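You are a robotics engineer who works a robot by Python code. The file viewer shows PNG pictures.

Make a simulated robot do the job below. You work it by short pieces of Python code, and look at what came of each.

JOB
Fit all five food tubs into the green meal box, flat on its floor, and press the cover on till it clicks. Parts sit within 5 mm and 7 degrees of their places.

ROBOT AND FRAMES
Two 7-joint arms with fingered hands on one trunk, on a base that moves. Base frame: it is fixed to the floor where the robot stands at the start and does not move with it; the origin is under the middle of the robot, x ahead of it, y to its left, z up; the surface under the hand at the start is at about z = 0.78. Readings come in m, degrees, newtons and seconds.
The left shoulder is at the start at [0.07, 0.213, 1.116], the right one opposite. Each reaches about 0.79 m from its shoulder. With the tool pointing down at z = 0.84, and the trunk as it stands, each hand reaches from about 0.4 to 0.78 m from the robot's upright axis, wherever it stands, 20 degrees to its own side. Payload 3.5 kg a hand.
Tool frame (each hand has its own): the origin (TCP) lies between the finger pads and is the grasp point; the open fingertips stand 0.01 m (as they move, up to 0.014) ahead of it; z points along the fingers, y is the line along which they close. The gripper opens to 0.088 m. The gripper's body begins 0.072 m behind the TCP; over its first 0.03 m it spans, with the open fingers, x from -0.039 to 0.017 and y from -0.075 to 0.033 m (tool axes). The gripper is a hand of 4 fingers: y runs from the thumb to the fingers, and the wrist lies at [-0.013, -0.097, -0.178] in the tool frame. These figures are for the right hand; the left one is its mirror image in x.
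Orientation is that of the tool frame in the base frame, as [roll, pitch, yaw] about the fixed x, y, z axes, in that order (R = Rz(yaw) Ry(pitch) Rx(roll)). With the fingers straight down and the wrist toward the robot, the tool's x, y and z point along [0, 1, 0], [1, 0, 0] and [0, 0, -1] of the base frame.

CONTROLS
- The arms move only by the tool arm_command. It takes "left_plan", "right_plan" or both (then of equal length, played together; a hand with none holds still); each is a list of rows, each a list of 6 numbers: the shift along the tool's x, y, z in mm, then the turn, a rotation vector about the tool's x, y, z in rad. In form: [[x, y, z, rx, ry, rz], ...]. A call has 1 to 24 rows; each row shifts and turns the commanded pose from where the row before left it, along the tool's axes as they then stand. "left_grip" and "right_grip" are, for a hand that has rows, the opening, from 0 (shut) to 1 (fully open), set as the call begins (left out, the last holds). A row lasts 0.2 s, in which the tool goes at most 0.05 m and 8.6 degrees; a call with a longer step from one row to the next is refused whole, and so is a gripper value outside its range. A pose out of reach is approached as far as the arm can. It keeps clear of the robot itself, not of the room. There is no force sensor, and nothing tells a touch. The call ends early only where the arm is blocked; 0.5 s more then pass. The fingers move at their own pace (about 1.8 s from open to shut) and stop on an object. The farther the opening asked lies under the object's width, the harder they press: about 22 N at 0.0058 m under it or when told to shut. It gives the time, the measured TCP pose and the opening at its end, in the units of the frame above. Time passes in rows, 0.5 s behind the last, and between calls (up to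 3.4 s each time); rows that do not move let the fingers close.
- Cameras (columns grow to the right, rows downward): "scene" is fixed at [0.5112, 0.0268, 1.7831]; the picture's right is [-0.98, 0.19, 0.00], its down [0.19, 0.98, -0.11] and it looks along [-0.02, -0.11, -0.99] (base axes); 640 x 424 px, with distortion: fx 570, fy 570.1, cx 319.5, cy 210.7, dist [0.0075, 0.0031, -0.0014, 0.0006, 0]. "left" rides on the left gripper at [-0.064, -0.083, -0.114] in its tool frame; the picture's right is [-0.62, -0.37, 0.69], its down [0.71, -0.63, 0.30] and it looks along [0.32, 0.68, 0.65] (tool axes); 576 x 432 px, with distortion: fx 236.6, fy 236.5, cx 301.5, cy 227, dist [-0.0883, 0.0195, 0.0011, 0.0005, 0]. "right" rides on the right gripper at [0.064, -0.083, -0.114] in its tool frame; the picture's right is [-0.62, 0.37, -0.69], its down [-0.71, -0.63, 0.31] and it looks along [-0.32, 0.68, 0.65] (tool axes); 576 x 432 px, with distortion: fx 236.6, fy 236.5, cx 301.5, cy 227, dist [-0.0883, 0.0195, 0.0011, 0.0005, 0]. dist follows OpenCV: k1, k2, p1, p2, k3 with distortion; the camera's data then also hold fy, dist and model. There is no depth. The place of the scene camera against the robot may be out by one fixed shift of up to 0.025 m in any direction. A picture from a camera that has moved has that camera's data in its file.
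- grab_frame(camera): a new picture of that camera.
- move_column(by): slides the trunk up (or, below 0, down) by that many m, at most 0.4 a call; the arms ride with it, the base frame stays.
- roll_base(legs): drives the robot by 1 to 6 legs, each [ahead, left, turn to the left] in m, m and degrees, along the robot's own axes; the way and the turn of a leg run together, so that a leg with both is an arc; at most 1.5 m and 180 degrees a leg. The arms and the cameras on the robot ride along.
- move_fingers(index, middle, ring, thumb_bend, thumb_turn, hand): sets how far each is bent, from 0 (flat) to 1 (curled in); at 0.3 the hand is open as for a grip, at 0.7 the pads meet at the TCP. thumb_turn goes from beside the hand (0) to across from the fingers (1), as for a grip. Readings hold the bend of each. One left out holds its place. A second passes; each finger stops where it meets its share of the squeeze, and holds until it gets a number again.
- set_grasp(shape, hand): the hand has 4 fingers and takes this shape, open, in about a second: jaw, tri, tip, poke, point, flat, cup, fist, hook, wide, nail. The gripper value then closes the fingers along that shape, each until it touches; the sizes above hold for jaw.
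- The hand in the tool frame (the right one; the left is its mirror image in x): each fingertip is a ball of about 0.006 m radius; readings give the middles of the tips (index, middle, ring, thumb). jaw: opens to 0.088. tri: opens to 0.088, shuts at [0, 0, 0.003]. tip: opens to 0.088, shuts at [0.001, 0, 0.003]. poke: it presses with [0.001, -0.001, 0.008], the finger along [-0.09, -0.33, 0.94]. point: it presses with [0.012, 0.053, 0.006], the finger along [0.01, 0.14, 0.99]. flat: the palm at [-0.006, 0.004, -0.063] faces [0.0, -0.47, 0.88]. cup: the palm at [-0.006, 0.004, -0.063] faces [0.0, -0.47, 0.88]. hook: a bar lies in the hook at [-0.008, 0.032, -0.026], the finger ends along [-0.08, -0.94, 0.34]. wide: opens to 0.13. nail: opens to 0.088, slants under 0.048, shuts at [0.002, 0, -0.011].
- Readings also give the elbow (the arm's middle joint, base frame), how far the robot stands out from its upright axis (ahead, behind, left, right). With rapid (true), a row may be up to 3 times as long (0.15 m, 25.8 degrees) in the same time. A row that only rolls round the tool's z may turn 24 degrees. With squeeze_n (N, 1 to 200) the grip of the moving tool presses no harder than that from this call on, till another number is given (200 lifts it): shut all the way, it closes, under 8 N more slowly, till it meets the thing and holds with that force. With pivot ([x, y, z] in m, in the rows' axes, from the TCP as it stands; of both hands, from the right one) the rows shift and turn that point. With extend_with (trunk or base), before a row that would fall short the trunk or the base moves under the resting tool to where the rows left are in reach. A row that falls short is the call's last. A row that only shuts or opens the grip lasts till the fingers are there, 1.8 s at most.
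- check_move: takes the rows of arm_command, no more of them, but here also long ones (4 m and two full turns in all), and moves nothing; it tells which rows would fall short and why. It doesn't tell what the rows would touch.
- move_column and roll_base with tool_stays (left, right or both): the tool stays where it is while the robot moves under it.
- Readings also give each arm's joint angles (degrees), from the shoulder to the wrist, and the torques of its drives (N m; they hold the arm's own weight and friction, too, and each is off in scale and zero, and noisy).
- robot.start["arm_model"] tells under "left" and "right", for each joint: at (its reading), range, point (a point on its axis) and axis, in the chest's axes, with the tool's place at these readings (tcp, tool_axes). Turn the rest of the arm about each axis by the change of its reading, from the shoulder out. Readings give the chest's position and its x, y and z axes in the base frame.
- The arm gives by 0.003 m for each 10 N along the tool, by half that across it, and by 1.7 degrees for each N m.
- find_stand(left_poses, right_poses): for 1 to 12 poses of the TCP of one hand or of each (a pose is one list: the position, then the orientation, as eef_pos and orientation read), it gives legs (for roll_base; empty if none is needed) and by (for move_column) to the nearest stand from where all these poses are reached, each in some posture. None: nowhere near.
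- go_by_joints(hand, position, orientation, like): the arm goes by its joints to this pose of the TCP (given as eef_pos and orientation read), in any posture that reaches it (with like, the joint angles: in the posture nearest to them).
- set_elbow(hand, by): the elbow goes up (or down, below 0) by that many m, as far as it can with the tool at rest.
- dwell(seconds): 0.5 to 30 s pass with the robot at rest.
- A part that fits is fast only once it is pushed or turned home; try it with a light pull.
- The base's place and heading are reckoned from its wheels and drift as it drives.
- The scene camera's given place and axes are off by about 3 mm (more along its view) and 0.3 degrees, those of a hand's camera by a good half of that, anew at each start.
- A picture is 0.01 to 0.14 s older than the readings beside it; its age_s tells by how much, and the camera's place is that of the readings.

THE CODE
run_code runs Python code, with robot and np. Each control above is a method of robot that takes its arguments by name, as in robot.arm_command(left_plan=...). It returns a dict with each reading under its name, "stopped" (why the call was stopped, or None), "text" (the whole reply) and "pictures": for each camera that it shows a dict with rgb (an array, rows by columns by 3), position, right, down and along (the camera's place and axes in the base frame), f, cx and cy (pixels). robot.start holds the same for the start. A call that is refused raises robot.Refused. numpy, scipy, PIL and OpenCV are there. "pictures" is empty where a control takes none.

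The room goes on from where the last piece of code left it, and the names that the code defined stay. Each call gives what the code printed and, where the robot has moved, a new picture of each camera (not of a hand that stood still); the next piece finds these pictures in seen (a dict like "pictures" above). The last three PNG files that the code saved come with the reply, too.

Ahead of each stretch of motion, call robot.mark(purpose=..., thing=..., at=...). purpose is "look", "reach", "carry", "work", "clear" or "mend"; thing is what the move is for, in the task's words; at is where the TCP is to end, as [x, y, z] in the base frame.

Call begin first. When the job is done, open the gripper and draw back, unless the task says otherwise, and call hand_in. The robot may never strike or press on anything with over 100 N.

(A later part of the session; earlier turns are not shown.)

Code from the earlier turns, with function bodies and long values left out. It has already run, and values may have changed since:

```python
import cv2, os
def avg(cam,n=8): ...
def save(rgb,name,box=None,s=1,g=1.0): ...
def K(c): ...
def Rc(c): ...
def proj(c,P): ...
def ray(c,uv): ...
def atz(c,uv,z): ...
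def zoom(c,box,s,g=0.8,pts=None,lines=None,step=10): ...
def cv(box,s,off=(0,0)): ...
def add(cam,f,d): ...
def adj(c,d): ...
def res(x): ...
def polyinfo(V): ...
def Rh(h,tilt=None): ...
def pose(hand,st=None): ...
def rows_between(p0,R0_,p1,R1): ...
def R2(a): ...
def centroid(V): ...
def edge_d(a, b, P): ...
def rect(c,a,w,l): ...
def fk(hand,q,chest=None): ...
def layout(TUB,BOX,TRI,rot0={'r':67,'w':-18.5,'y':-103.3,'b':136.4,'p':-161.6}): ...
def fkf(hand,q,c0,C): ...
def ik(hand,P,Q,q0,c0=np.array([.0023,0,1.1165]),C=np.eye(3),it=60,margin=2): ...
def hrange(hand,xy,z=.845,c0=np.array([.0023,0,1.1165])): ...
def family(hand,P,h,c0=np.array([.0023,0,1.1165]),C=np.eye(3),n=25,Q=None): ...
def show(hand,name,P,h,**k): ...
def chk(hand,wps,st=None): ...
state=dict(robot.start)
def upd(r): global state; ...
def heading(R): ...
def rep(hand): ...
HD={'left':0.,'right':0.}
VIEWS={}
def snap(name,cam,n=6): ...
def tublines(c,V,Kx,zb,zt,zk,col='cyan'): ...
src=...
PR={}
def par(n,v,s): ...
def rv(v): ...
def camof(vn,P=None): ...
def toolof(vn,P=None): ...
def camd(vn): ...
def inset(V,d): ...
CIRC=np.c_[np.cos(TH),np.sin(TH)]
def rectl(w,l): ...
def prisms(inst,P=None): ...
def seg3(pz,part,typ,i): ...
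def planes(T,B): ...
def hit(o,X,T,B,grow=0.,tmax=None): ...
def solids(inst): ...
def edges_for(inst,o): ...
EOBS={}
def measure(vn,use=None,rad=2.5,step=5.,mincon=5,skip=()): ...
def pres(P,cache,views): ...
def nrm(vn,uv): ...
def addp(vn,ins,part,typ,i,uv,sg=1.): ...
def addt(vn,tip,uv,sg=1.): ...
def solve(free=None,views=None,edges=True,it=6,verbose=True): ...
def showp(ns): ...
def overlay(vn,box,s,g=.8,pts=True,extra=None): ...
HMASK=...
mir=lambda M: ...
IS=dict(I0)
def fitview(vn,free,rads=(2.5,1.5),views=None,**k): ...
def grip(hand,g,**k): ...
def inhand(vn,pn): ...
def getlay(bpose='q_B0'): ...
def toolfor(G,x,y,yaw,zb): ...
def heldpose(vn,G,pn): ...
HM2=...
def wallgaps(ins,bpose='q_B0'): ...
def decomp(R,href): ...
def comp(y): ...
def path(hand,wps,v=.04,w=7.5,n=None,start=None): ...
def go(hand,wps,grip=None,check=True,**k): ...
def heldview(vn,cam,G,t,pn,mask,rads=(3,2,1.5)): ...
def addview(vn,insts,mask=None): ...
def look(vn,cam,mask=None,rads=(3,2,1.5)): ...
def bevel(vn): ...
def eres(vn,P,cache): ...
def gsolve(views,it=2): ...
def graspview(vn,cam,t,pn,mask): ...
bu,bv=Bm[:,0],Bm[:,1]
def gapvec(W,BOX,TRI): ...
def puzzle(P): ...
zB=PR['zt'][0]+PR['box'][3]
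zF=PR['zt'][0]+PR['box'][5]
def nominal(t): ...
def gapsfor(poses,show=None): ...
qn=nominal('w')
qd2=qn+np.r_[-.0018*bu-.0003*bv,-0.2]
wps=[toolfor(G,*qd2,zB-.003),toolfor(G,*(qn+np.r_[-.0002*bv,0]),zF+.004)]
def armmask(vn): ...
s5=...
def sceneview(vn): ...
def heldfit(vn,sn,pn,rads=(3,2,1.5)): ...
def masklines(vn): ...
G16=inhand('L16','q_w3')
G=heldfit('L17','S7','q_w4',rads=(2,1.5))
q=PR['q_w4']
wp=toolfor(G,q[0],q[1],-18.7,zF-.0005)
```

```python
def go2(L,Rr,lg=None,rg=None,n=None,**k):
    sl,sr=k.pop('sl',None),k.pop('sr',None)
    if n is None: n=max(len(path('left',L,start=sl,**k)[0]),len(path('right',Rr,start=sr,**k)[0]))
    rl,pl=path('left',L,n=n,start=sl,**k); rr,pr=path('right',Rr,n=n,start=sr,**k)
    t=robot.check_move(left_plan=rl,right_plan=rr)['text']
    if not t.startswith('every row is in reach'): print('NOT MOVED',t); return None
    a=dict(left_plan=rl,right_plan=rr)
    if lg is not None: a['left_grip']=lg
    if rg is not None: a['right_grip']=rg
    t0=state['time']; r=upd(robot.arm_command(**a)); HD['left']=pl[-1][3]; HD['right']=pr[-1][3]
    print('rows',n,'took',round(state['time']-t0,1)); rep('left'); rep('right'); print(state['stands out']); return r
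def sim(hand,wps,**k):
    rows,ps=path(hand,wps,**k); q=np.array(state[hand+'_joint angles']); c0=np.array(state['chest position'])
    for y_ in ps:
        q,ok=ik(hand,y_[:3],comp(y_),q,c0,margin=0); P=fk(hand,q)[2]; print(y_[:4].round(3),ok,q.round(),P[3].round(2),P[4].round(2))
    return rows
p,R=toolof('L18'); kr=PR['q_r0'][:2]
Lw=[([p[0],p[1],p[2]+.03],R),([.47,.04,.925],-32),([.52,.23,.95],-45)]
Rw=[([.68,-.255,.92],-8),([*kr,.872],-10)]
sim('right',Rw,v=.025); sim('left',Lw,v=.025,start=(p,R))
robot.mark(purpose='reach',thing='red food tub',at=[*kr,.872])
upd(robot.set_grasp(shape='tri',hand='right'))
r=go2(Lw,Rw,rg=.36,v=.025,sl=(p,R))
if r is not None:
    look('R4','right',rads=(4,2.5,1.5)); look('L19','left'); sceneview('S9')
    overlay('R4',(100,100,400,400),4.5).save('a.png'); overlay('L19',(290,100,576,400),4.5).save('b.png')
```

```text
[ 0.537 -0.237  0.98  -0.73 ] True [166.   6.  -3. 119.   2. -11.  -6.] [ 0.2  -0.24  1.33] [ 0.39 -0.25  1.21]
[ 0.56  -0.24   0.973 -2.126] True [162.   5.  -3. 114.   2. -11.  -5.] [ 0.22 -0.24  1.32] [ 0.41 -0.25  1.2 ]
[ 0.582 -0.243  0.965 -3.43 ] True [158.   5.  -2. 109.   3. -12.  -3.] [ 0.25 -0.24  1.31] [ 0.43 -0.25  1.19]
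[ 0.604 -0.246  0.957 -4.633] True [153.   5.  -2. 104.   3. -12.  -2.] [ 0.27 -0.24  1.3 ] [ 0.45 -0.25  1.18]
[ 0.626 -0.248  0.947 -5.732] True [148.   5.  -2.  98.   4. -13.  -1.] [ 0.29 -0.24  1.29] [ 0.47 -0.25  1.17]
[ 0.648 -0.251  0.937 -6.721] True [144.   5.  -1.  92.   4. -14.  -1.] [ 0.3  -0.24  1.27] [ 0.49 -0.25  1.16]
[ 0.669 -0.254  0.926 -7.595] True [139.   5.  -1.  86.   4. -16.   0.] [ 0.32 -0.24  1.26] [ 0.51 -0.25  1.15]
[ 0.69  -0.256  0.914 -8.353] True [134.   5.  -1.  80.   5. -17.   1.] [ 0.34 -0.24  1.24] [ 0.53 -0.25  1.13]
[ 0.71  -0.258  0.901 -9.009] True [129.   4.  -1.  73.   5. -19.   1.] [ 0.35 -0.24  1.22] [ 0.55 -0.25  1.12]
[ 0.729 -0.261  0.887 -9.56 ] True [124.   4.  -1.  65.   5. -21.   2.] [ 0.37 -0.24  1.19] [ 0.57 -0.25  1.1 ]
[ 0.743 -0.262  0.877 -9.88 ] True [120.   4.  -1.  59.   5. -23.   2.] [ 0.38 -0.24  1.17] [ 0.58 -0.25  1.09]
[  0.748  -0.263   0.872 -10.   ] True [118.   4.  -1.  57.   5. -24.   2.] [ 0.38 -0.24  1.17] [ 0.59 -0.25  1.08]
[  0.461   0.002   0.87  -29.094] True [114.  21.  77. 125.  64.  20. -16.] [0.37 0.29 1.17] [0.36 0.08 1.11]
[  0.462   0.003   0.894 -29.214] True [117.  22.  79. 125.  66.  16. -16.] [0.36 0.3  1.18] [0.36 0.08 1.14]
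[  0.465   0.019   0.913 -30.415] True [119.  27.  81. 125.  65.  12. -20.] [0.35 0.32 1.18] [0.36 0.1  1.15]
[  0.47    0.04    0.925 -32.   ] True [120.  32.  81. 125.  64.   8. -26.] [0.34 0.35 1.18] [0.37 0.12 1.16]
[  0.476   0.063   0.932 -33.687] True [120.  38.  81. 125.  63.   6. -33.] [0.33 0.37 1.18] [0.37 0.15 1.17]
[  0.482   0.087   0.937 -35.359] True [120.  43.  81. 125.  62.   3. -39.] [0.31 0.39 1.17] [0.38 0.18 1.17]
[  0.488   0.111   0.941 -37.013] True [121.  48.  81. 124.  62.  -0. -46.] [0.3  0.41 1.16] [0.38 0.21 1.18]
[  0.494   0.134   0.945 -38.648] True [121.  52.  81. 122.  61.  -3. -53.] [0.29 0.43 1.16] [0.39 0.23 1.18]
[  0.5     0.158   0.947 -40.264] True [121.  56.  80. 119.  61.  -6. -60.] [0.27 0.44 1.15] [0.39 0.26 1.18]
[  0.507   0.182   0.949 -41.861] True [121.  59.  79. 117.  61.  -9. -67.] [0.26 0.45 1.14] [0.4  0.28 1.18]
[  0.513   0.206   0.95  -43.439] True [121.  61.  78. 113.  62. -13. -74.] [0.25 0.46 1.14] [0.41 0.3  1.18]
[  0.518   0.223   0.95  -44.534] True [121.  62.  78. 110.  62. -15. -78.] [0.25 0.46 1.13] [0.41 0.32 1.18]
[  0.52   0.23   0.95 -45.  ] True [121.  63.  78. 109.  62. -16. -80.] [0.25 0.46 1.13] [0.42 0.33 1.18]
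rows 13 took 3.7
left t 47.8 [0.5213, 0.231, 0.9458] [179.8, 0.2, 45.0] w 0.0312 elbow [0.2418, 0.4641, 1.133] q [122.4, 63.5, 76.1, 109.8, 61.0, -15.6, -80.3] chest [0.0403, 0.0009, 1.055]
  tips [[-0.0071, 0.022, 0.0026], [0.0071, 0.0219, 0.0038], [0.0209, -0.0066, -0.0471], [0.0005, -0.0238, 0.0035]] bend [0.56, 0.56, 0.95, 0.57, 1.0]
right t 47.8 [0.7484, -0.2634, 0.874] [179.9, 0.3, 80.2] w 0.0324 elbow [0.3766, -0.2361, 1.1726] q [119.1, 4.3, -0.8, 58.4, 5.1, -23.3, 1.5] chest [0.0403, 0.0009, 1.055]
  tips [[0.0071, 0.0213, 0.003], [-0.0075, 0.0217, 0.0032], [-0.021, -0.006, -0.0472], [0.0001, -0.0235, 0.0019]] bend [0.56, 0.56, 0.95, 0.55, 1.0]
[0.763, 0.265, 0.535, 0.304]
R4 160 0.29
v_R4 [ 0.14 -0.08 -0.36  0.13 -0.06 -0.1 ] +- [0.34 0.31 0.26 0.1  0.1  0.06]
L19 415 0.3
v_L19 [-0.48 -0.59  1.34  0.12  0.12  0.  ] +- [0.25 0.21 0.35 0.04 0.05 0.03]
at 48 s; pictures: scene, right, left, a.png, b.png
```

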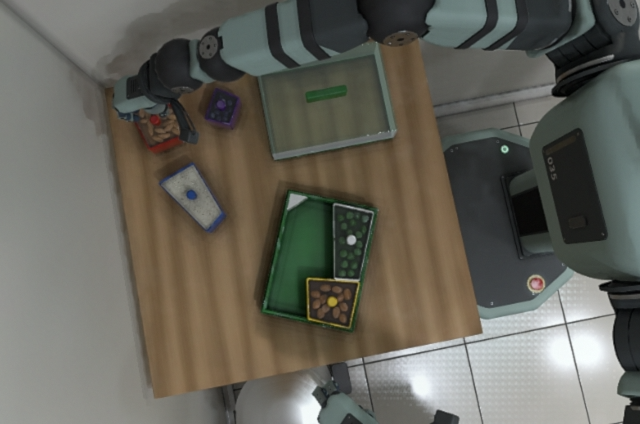

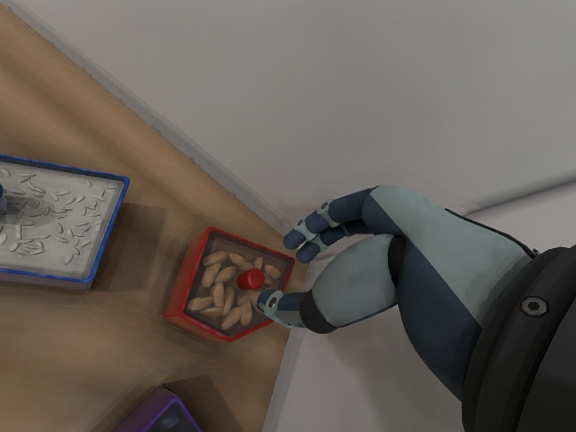

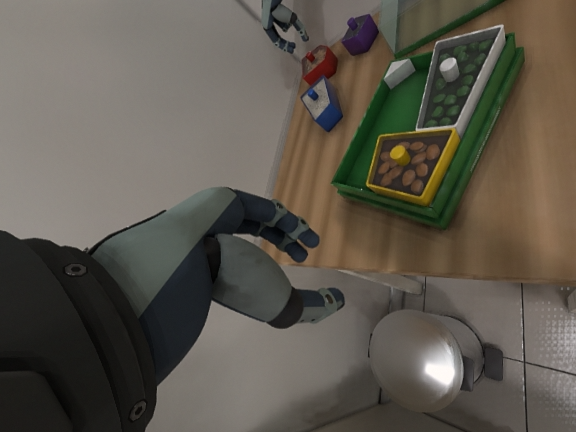

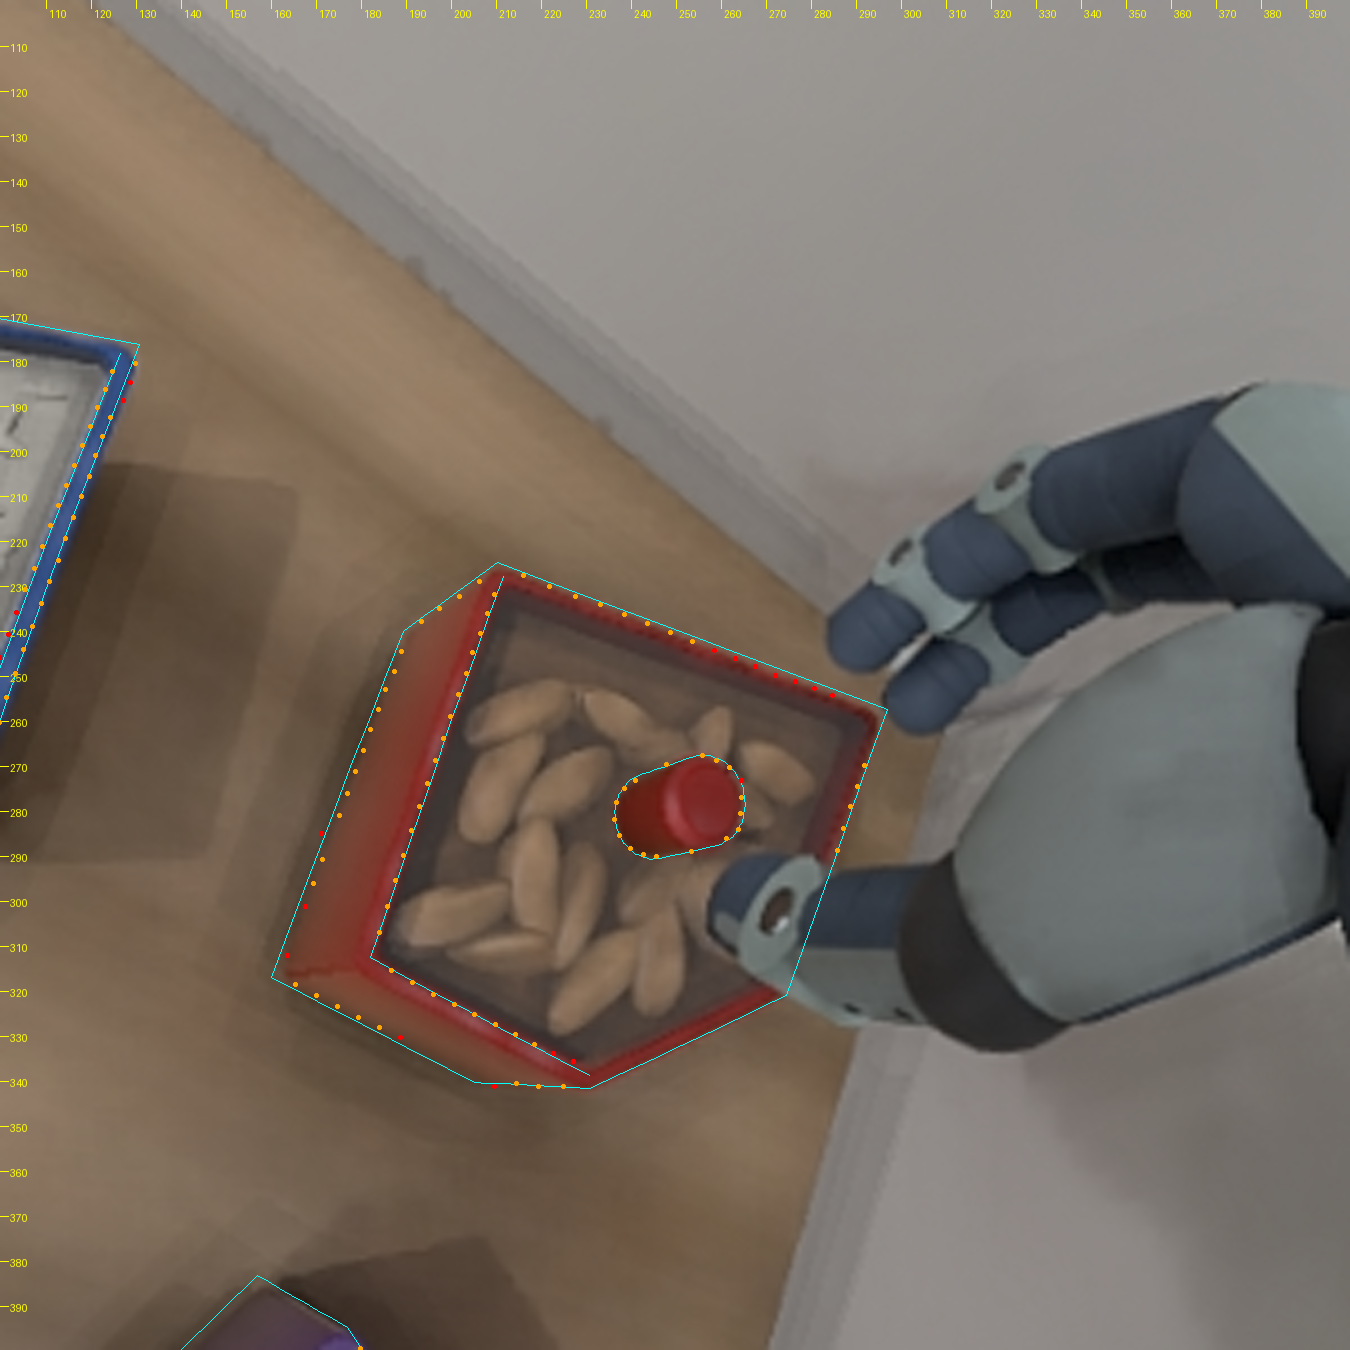

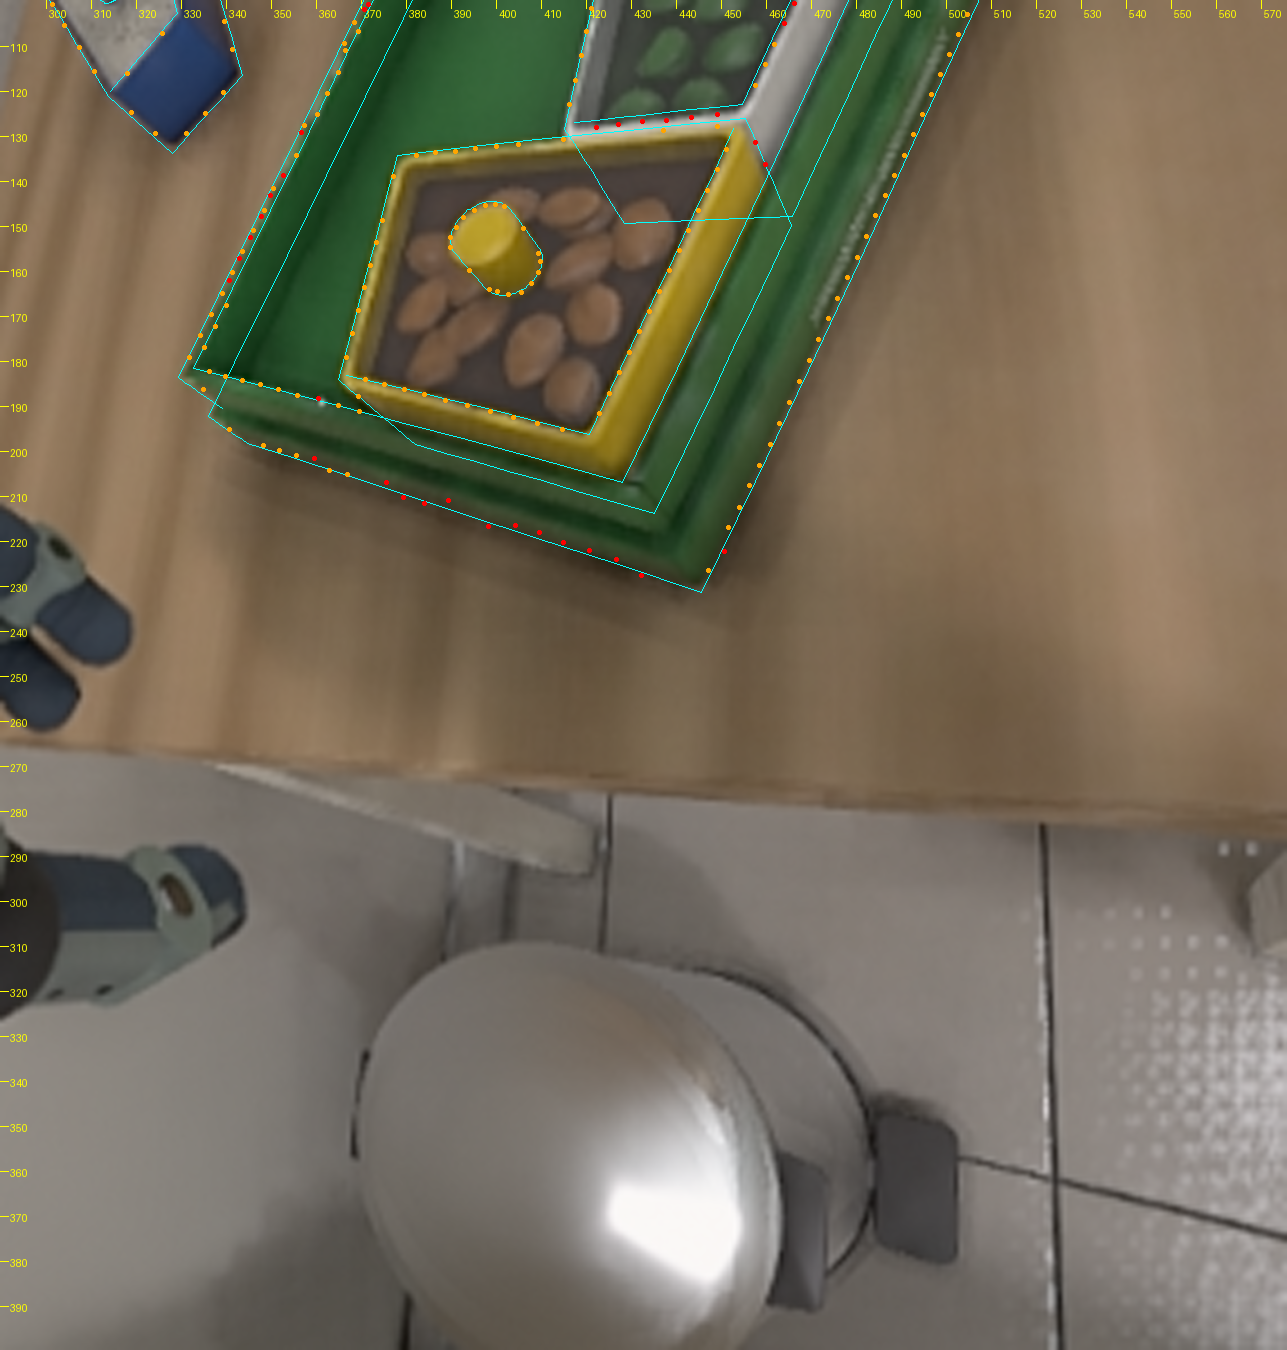

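```python
f=cv((100,100),4.5); addt('R4',[.0072,.0215,.003],f(864,633)); addt('R4',[-.0072,.0215,.003],f(921,697))
measure('S9',rad=1.6)
KEY=['S1','R0','L0','L1','L2','L3','L6','L10','L11','R3','L15','L18','R4','L19','S9']
gsolve(KEY,1)
for v in('R4','L19','S9'): measure(v,rad=1.8)
gsolve(KEY,1); showp(['zt','tub','m_right','m_left','q_r0','q_b0','q_B0','box','q_w_in','q_y_in','v_R4']); print(PR['Vlay'][15:]*1000); gapsfor({},'')
overlay('S9',(250,180,390,340),8).save('a.png')
def descend(hand,vn,t,h,name,newvn,dz=.0105):
    p,R=toolof(vn); yv=Rh(h)[:2,1]; xy=PR[IS[t][1]][:2]-0.0003*yv; zl=PR['zt'][0]+PR['tub'][0]
    tgt=[*xy,zl+dz]; print(p,tgt)
    robot.mark(purpose='reach',thing=name,at=tgt)
    go(hand,[([*xy,zl+.03],h),(tgt,h)],v=.009,start=(p,R))
    look(newvn,hand); p,R=toolof(newvn); kb=R.T@(np.r_[PR[IS[t][1]][:2],zl]-p)*1000; print(p,'knob base in tool',kb.round(1)); return kb
kb=descend('right','R4','r',-10,'red food tub','R5')
overlay('R5',(140,150,400,400),5).save('b.png')
```

```text
{'S1': (571, 0.27), 'R0': (495, 0.21), 'L0': (402, 0.18), 'L1': (466, 0.17), 'L2': (349, 0.2), 'L3': (263, 0.18), 'L6': (218, 0.13), 'L10': (231, 0.24), 'L11': (202, 0.33), 'R3': (568, 0.28), 'L15': (537, 0.19), 'L18': (458, 0.22), 'R4': (160, 0.25), 'L19': (415, 0.26), 'S9': (504, 0.32)}
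{'S1': (571, 0.27), 'R0': (495, 0.22), 'L0': (402, 0.19), 'L1': (466, 0.17), 'L2': (349, 0.21), 'L3': (263, 0.17), 'L6': (218, 0.14), 'L10': (231, 0.24), 'L11': (202, 0.32), 'R3': (568, 0.28), 'L15': (537, 0.19), 'L18': (458, 0.22), 'R4': (168, 0.3), 'L19': (436, 0.26), 'S9': (493, 0.33)}
zt [780.03] +- [0.59]
tub [42.61 16.29  7.42  1.89 -0.63 -0.92] +- [0.25 0.15 0.06 0.07 0.15 0.23]
m_right [-0.5   0.61  3.76 -0.04  0.01 -0.11] +- [0.45 0.45 0.65 0.08 0.08 0.07]
m_left [ 0.51  1.6  -1.   -0.05  0.04 -0.01] +- [0.35 0.31 0.5  0.06 0.04 0.05]
q_r0 [ 748.42 -262.89   -0.  ] +- [0.58 0.49 0.  ]
q_b0 [ 708.91 -123.95   -0.  ] +- [0.46 0.39 0.  ]
q_B0 [517.76  24.17 156.85] +- [0.32 0.27 0.07]
box [143.94 199.44   4.21  47.63  24.67  24.25   4.27  29.59  29.5   47.46] +- [0.2  0.24 0.09 0.2  0.49 0.2  0.1  0.27 0.27 0.21]
q_w_in [461.52   1.35 -18.75] +- [0.36 0.31 0.16]
q_y_in [ 511.43   94.3  -104.78] +- [0.35 0.32 0.27]
v_R4 [ 0.35 -0.04 -0.11  0.12 -0.03 -0.03] +- [0.55 0.54 0.5  0.11 0.11 0.09]
[1.38001893 1.73304365]
   {'r-w3': [1.4, 1.3], 'r-w0': [1.6, 1.4], 'r-tri': [1.4, 1.4], 'w-w0': [1.9, 1.9], 'w-w1': [1.0, 0.9], 'y-w1': [0.2, 0.6], 'y-w2': [0.4, 0.9], 'b-w2': [1.5, 1.4], 'b-w3': [1.3, 1.2], 'r-w': [1.8, 2.0], 'w-y': [2.5, 1.9], 'y-b': [2.2, 2.6], 'b-r': [1.7, 1.9], 'p-w': [1.9, 1.9], 'p-r': [1.8, 1.7], 'p-b': [1.7, 1.7], 'p-y': [2.6, 2.4]}
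[ 0.74668457 -0.2633239   0.87414072] [np.float64(0.7481271632205762), np.float64(-0.2628365368949075), np.float64(0.8331430506510865)]
rows 7 took 2.3 aim [  0.7481  -0.2628   0.8331 -10.       0.       0.    ]
right t 50.1 [0.7472, -0.2615, 0.8337] [-179.7, 0.0, 79.8] w 0.0324 elbow [0.3874, -0.2374, 1.1482] q [114.4, 4.5, -0.4, 57.3, 5.0, -20.2, 2.2] chest [0.0403, 0.001, 1.055]
  tips [[0.007, 0.0218, 0.0027], [-0.0075, 0.0217, 0.0032], [-0.021, -0.006, -0.0472], [0.0001, -0.0235, 0.0019]] bend [0.56, 0.56, 0.95, 0.55, 1.0]
  > right joints allow a turn about the tool's z of: [50.0, -50.0]
  > stands out: [0.763, 0.265, 0.535, 0.303]
R5 118 0.23
v_R5 [ 1.06 -0.76 -0.06  0.01 -0.05 -0.07] +- [0.27 0.27 0.22 0.11 0.1  0.07]
[ 0.74633009 -0.26180035  0.83379241] knob base in tool [-0.7  2.3 11.1]
at 50 s; pictures: scene, right, a.png, b.png
```

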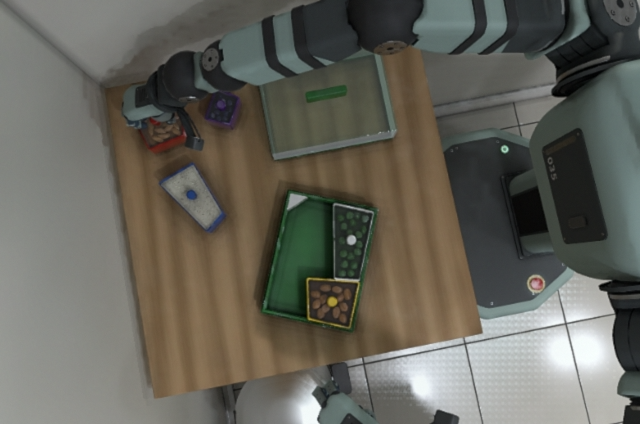

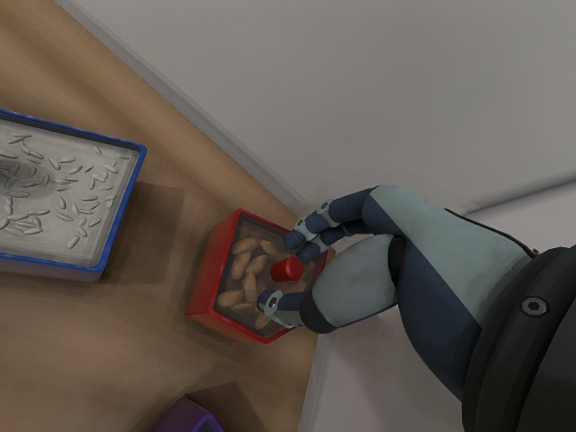

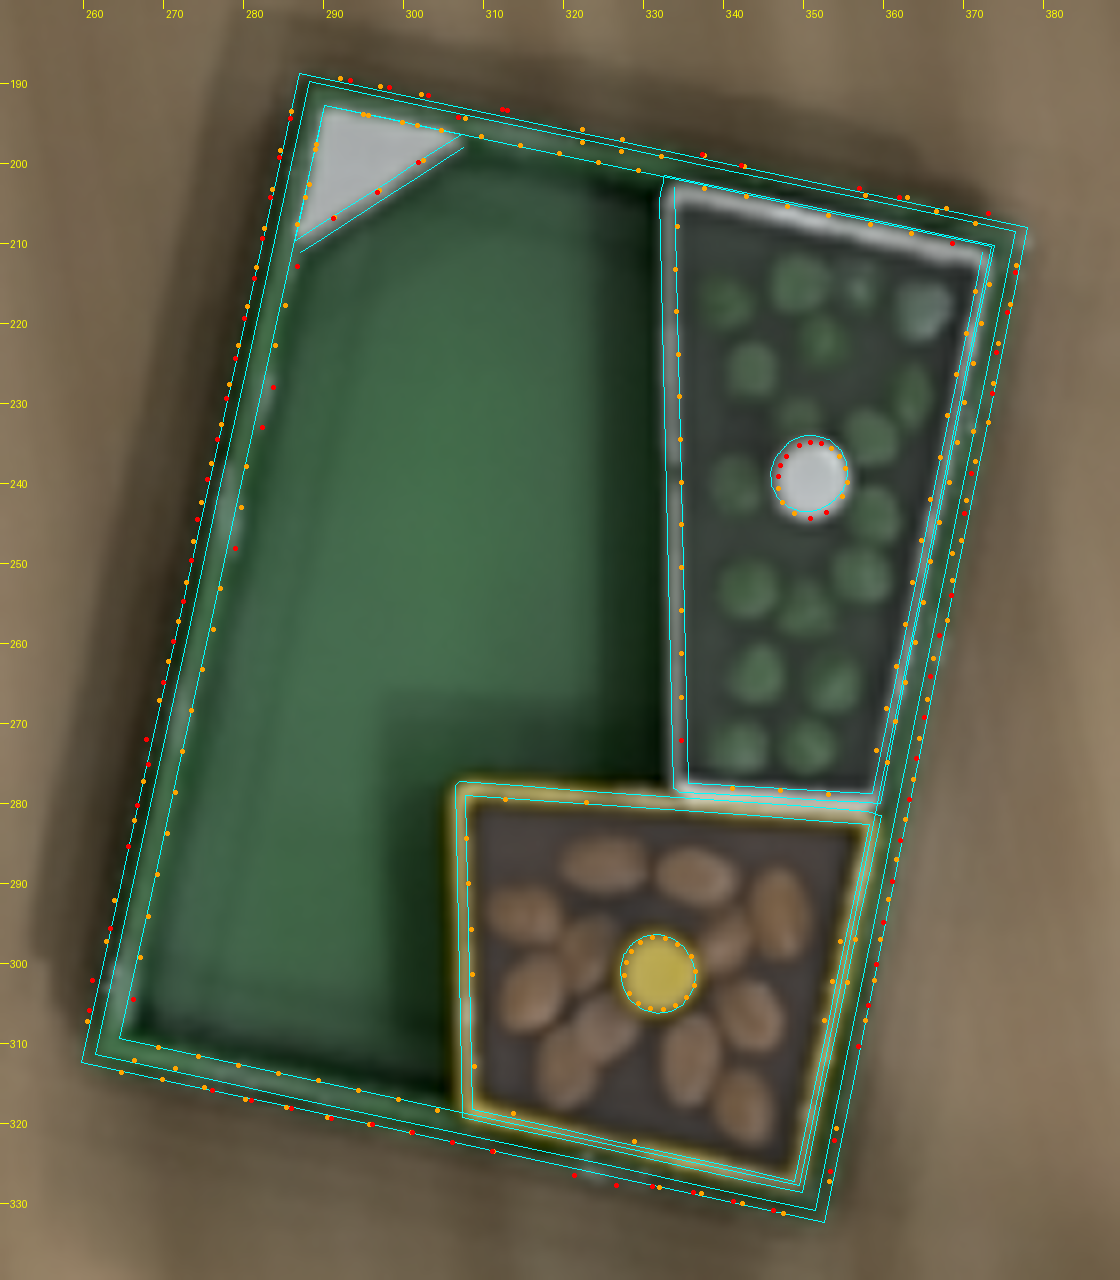

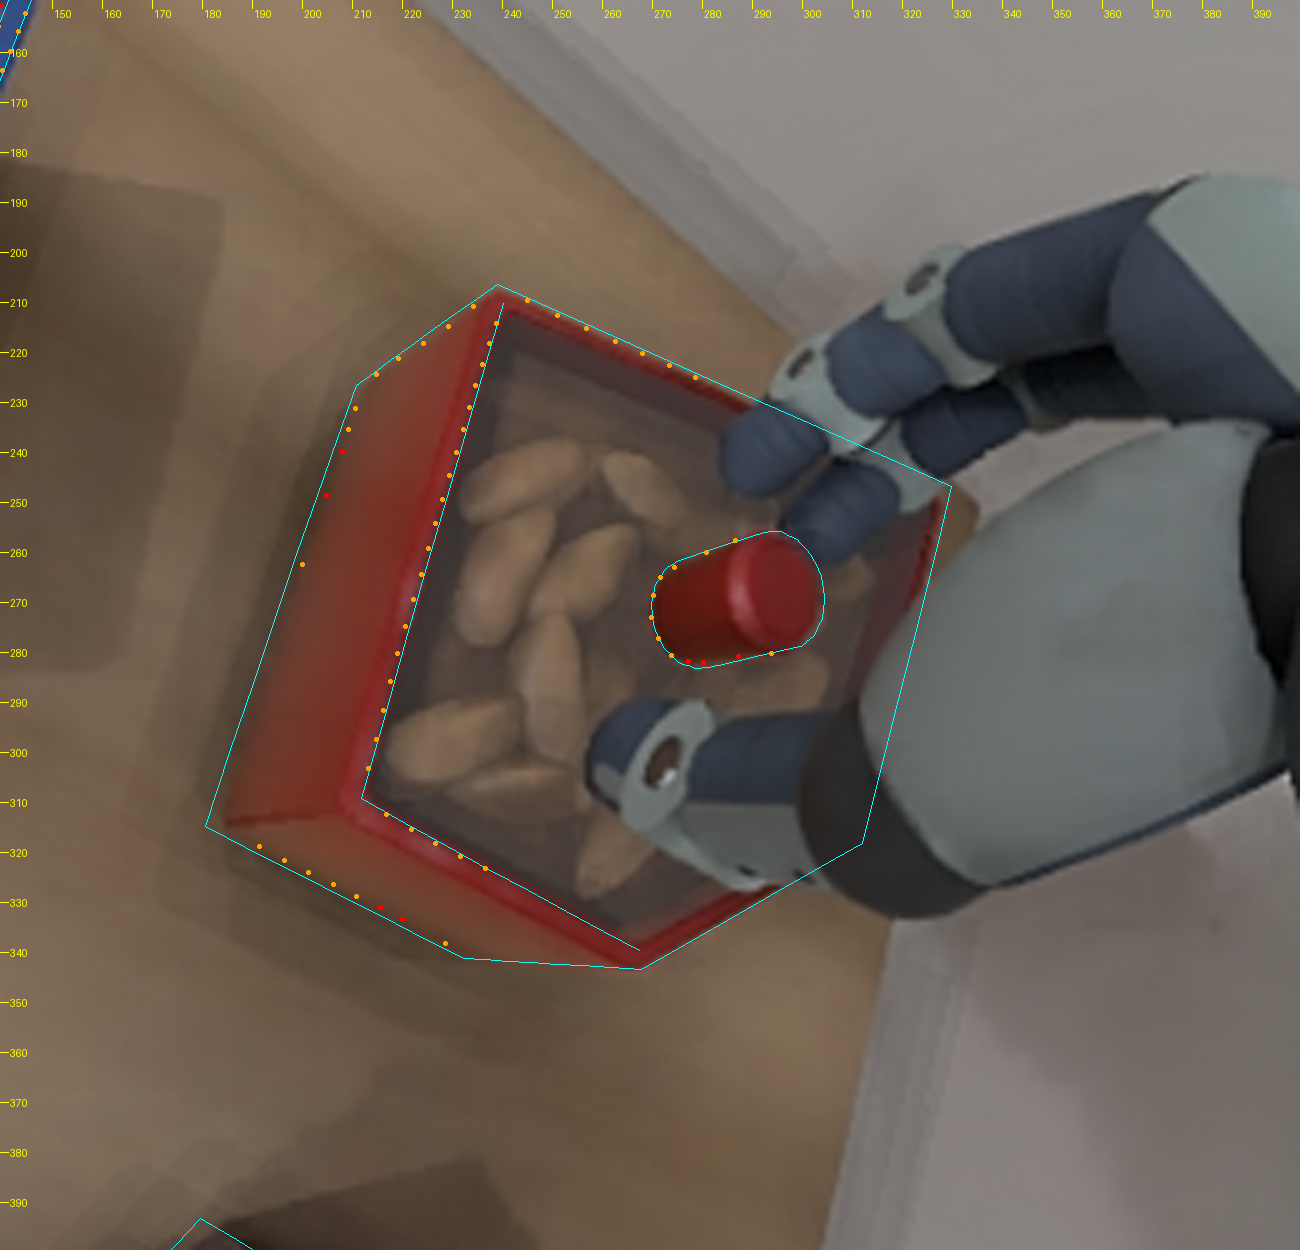

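```python
def closeon(hand,kb,dz=10.7):
    r=upd(robot.arm_command(**{hand+'_plan':[[float(kb[0]),float(kb[1]-.3),float(kb[2]-dz),0,0,0]]+[[0]*6]*5,hand+'_grip':0},squeeze_n=15)); rep(hand)
closeon('right',kb)
RM2=mir(HM2)
G=graspview('R6','right','r','q_r1',RM2)
overlay('R6',(140,150,400,400),5).save('b.png')
zB=PR['zt'][0]+PR['box'][3]; zF=PR['zt'][0]+PR['box'][5]; zT=zF+PR['tub'][0]
qn=nominal('r'); print(qn)
P_,R_=toolfor(G,*(qn+np.r_[-.003*bv,0]),zT+.010); hh=heading(R_); p,R=toolof('R6')
wps=[([p[0]-.002,p[1]+.001,.862],-10),([.71,-.235,.912],-3),([.61,-.13,.92],30),(P_,hh)]
rows=sim('right',wps,v=.028,w=6,start=(p,R)); print(robot.check_move(right_plan=rows)['text'])
```

```text
right t 51.8 [0.7499, -0.2627, 0.8342] [-179.7, 0.0, 79.8] w 0.0086 elbow [0.3872, -0.2377, 1.1482] q [113.9, 4.6, -0.4, 56.2, 4.9, -20.7, 2.1] chest [0.0402, 0.001, 1.055]
  tips [[0.0068, 0.0101, 0.0023], [-0.0067, 0.009, 0.0022], [-0.0211, -0.0063, -0.0474], [-0.0006, -0.0112, 0.0019]] bend [0.66, 0.68, 0.96, 0.65, 1.0]
R6 140 0.21
v_R6 [ 0.62  0.82 -1.63  0.08 -0.05 -0.09] +- [0.32 0.3  0.39 0.12 0.12 0.09]
q_r1 [ 749.43 -263.55    0.82  779.69   -0.66   -0.06] +- [0.26 0.24 0.27 0.43 0.31 0.28]
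tool [ 0.7482 -0.2631  0.8332] [-179.66   -0.09   79.72] knob base in tool [ 0.2  1.2 10.9] axis in tool (deg) [ 0.72 -0.51] yaw-heading 11.12
[ 0.52552963 -0.03891806 68.32173045]
[  0.748  -0.263   0.846 -10.22 ] True [115.   5.  -1.  57.   5. -22.   2.] [ 0.39 -0.24  1.15] [ 0.59 -0.25  1.06]
[ 0.744 -0.26   0.872 -9.571] True [119.   4.  -1.  59.   5. -23.   1.] [ 0.38 -0.23  1.17] [ 0.58 -0.25  1.08]
[ 0.732 -0.252  0.894 -7.414] True [124.   4.  -1.  65.   4. -22.   0.] [ 0.37 -0.23  1.2 ] [ 0.57 -0.24  1.11]
[ 0.715 -0.239  0.91  -4.145] True [129.   4.  -0.  71.   3. -21.  -2.] [ 0.35 -0.23  1.22] [ 0.56 -0.24  1.12]
[ 0.696 -0.222  0.914  0.726] True [133.   4.   0.  78.   0. -18.  -4.] [ 0.34 -0.23  1.24] [ 0.54 -0.23  1.13]
[ 0.678 -0.204  0.917  6.358] True [136.   4.   1.  84.  -3. -16.  -8.] [ 0.33 -0.23  1.25] [ 0.53 -0.23  1.14]
[ 0.661 -0.186  0.918 12.013] True [139.   3.   1.  88.  -6. -15. -11.] [ 0.32 -0.23  1.26] [ 0.51 -0.23  1.14]
[ 0.645 -0.169  0.919 17.667] True [141.   3.   2.  92.  -8. -14. -15.] [ 0.32 -0.23  1.26] [ 0.5  -0.22  1.14]
[ 0.63  -0.151  0.92  23.321] True [142.   3.   2.  95. -11. -13. -19.] [ 0.31 -0.23  1.27] [ 0.49 -0.22  1.14]
[ 0.613 -0.133  0.92  28.975] True [144.   3.   3.  98. -14. -13. -22.] [ 0.3  -0.22  1.28] [ 0.48 -0.21  1.14]
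[ 0.596 -0.115  0.92  34.629] True [145.   2.   4. 101. -16. -13. -26.] [ 0.3  -0.22  1.28] [ 0.48 -0.2   1.14]
[ 0.579 -0.096  0.918 40.283] True [146.   1.   5. 103. -18. -12. -29.] [ 0.3  -0.22  1.28] [ 0.47 -0.2   1.14]
[ 0.561 -0.076  0.916 45.937] True [147.   1.   6. 105. -20. -12. -32.] [ 0.29 -0.21  1.29] [ 0.46 -0.19  1.14]
[ 0.544 -0.057  0.914 51.591] True [147.  -0.   8. 107. -22. -12. -35.] [ 0.29 -0.21  1.29] [ 0.45 -0.18  1.14]
[ 0.532 -0.043  0.911 55.531] True [148.  -1.   9. 108. -23. -12. -37.] [ 0.29 -0.2   1.29] [ 0.45 -0.17  1.14]
[ 0.526 -0.037  0.91  57.211] True [148.  -2.   9. 109. -24. -12. -38.] [ 0.29 -0.2   1.29] [ 0.45 -0.16  1.14]
every row is in reach
right fingertips at the last pose, as now bent (base frame): [[0.526, -0.026, 0.907], [0.538, -0.034, 0.907], [0.541, -0.054, 0.958], [0.521, -0.047, 0.908]]
at 52 s; pictures: scene, right, b.png
```

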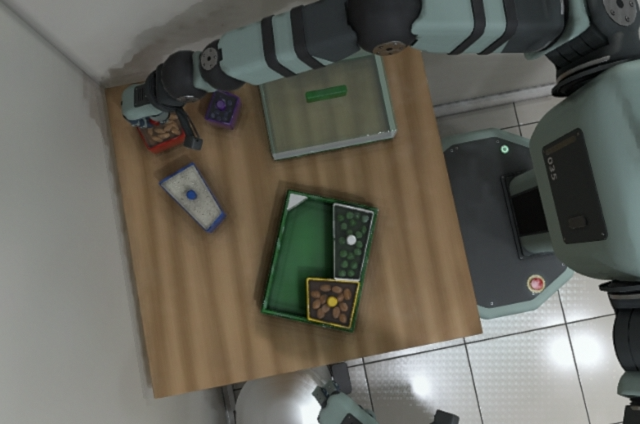

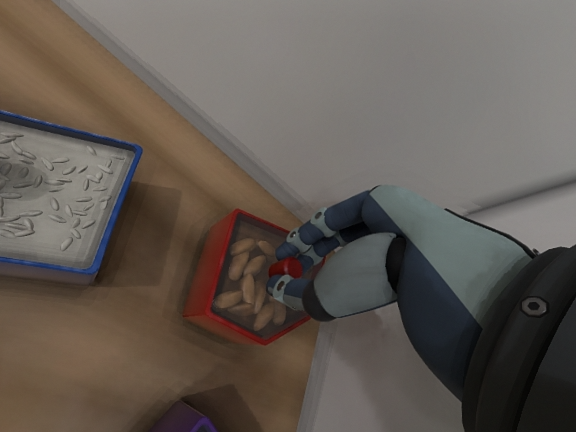

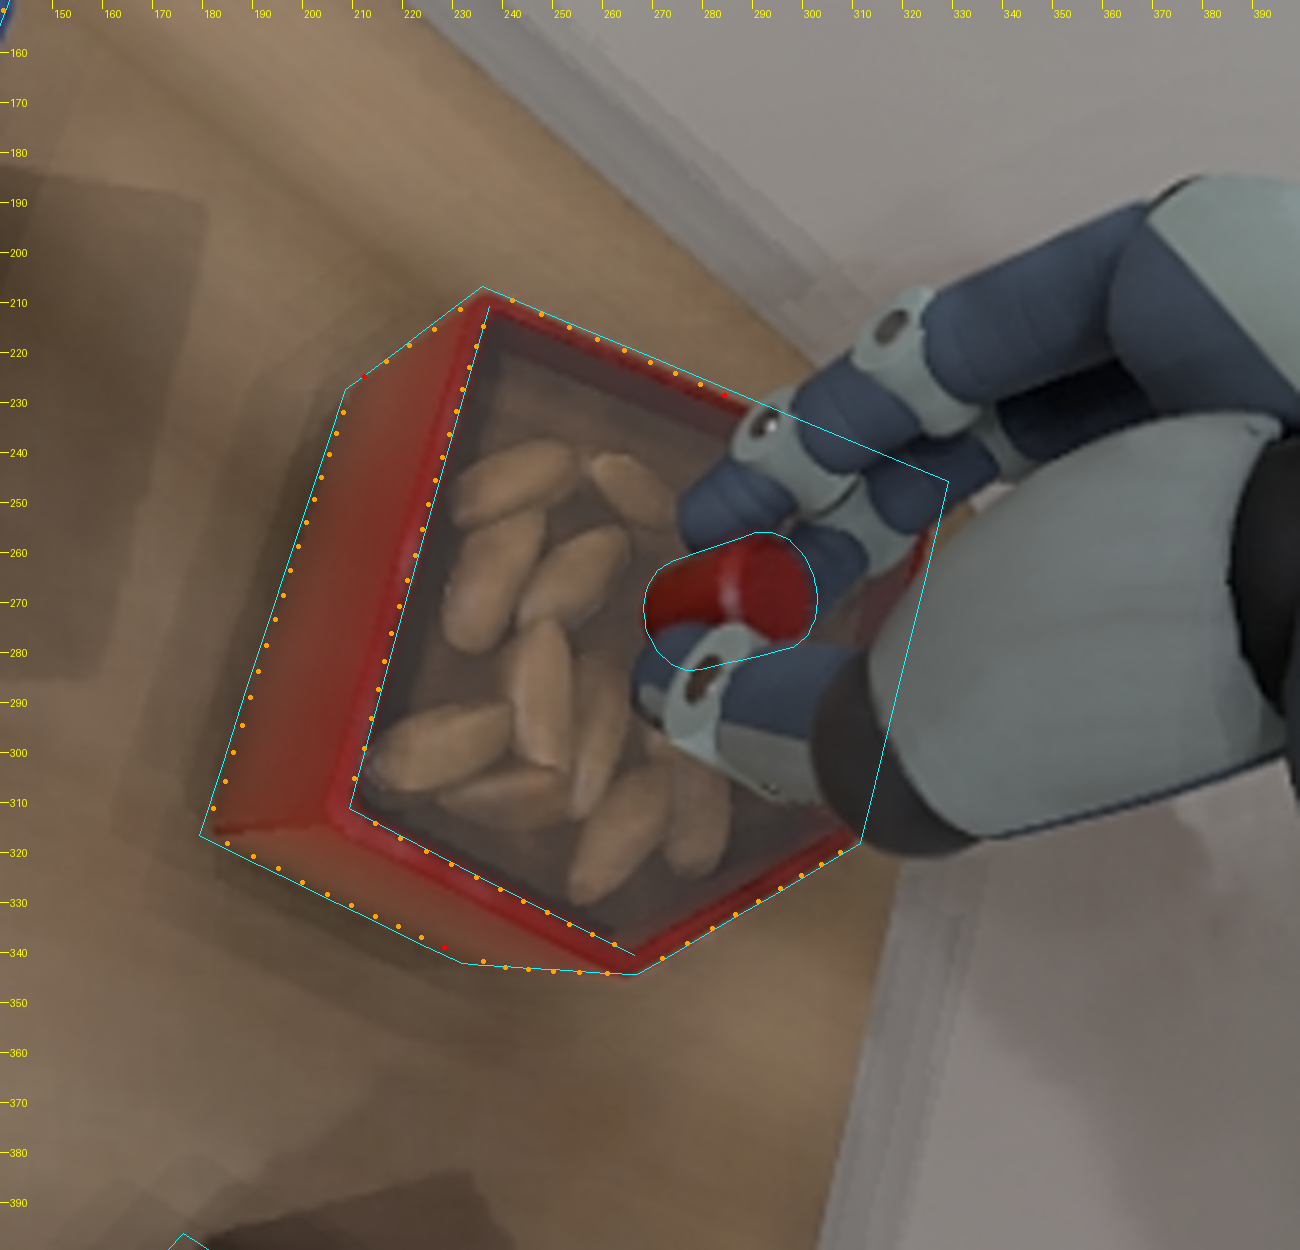

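```python
robot.mark(purpose='carry',thing='red food tub',at=list(P_))
r=go('right',wps,v=.028,w=6,start=(p,R))
CNT=[10]
def held3(vn,t,G,pn,rads=(4,2.5,1.5),left=True,mask=None):
    """right hand holds t: fit its pose from right, left and scene pictures"""
    mask=mask or RM2; CNT[0]+=1; sn='S%d'%CNT[0]; ln='LL%d'%CNT[0]
    snap(vn,'right'); addview(vn,[],mask); heldpose(vn,G,pn); IS[t]=(t,pn); addview(vn,IS.values(),mask); sceneview(sn)
    vs=[vn,sn]; fr=['v_'+vn,pn]
    if left:
        snap(ln,'left'); addview(ln,IS.values(),HMASK); VIEWS[ln]['mask']=HMASK+armmask(ln); vs.append(ln); fr.append('v_'+ln)
    for rad in rads:
        measure(vn,rad=rad); measure(sn,rad=min(rad,1.8),use=[t])
        if left: measure(ln,rad=min(rad,2.5))
        solve(free=fr,views=vs,it=2,verbose=False)
    print([(v,len(EOBS[v]['sig']),np.median(np.abs(eres(v,PR,{}))).round(2)) for v in vs if v in EOBS]); showp(fr); G2=inhand(vn,pn)
    if t!='C':
        print(' bottom z',(prisms(IS[t])['body'][1][:,2]*1000).round(1)); gapsfor({t:PR[pn]},t)
    return G2,sn,ln
if r is not None:
    G,sn,ln=held3('R7','r',G,'q_r2')
    overlay('R7',(60,130,380,432),4.5).save('a.png'); overlay(sn,(250,170,390,340),7).save('b.png'); overlay(ln,(320,0,540,240),5).save('c.png')
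```

```text
rows 16 took 3.7 aim [ 0.5264 -0.0373  0.9104 57.2114  0.      0.    ]
right t 55.5 [0.5253, -0.0379, 0.9121] [-180.0, 0.0, 147.4] w 0.0069 elbow [0.2834, -0.1986, 1.2899] q [148.5, -1.4, 9.5, 108.8, -24.1, -12.8, -38.4] chest [0.0388, 0.0023, 1.0543]
  tips [[0.0077, 0.0098, 0.0037], [-0.0071, 0.0078, 0.0025], [-0.0207, -0.0048, -0.0553], [0.0005, -0.0113, 0.0012]] bend [0.68, 0.68, 1.0, 0.66, 1.0]
  > right joints allow a turn about the tool's z of: [50.0, -90.0]
  > stands out: [0.537, 0.265, 0.535, 0.266]
[('R7', 358, np.float64(0.33)), ('S11', 17, np.float64(0.35)), ('LL11', 340, np.float64(0.26))]
v_R7 [ 1.58 -1.83 -2.01  0.25 -0.09  0.27] +- [0.18 0.21 0.19 0.05 0.05 0.03]
q_r2 [524.75 -38.64  65.93 858.33  -0.73   1.93] +- [0.14 0.14 0.19 0.18 0.19 0.18]
v_LL11 [-0.53 -0.16  1.54  0.08  0.13  0.05] +- [0.28 0.22 0.33 0.05 0.05 0.04]
tool [ 0.5259 -0.0396  0.9117] [179.75  -0.12 147.68] knob base in tool [ 0.5  1.3 10.7] axis in tool (deg) [-1.13  1.9 ] yaw-heading 8.26
 bottom z [856.1 857.7 859.2 860.2 858.9]
   {'r-w3': [0.2, 2.8], 'r-w0': [1.1, 2.7], 'r-tri': [1.3, 3.0], 'r-w': [-0.4, 2.5], 'b-r': [3.7, 2.1], 'p-r': [1.9, -0.0]}
at 55 s; pictures: scene, right, a.png, b.png, c.png
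```

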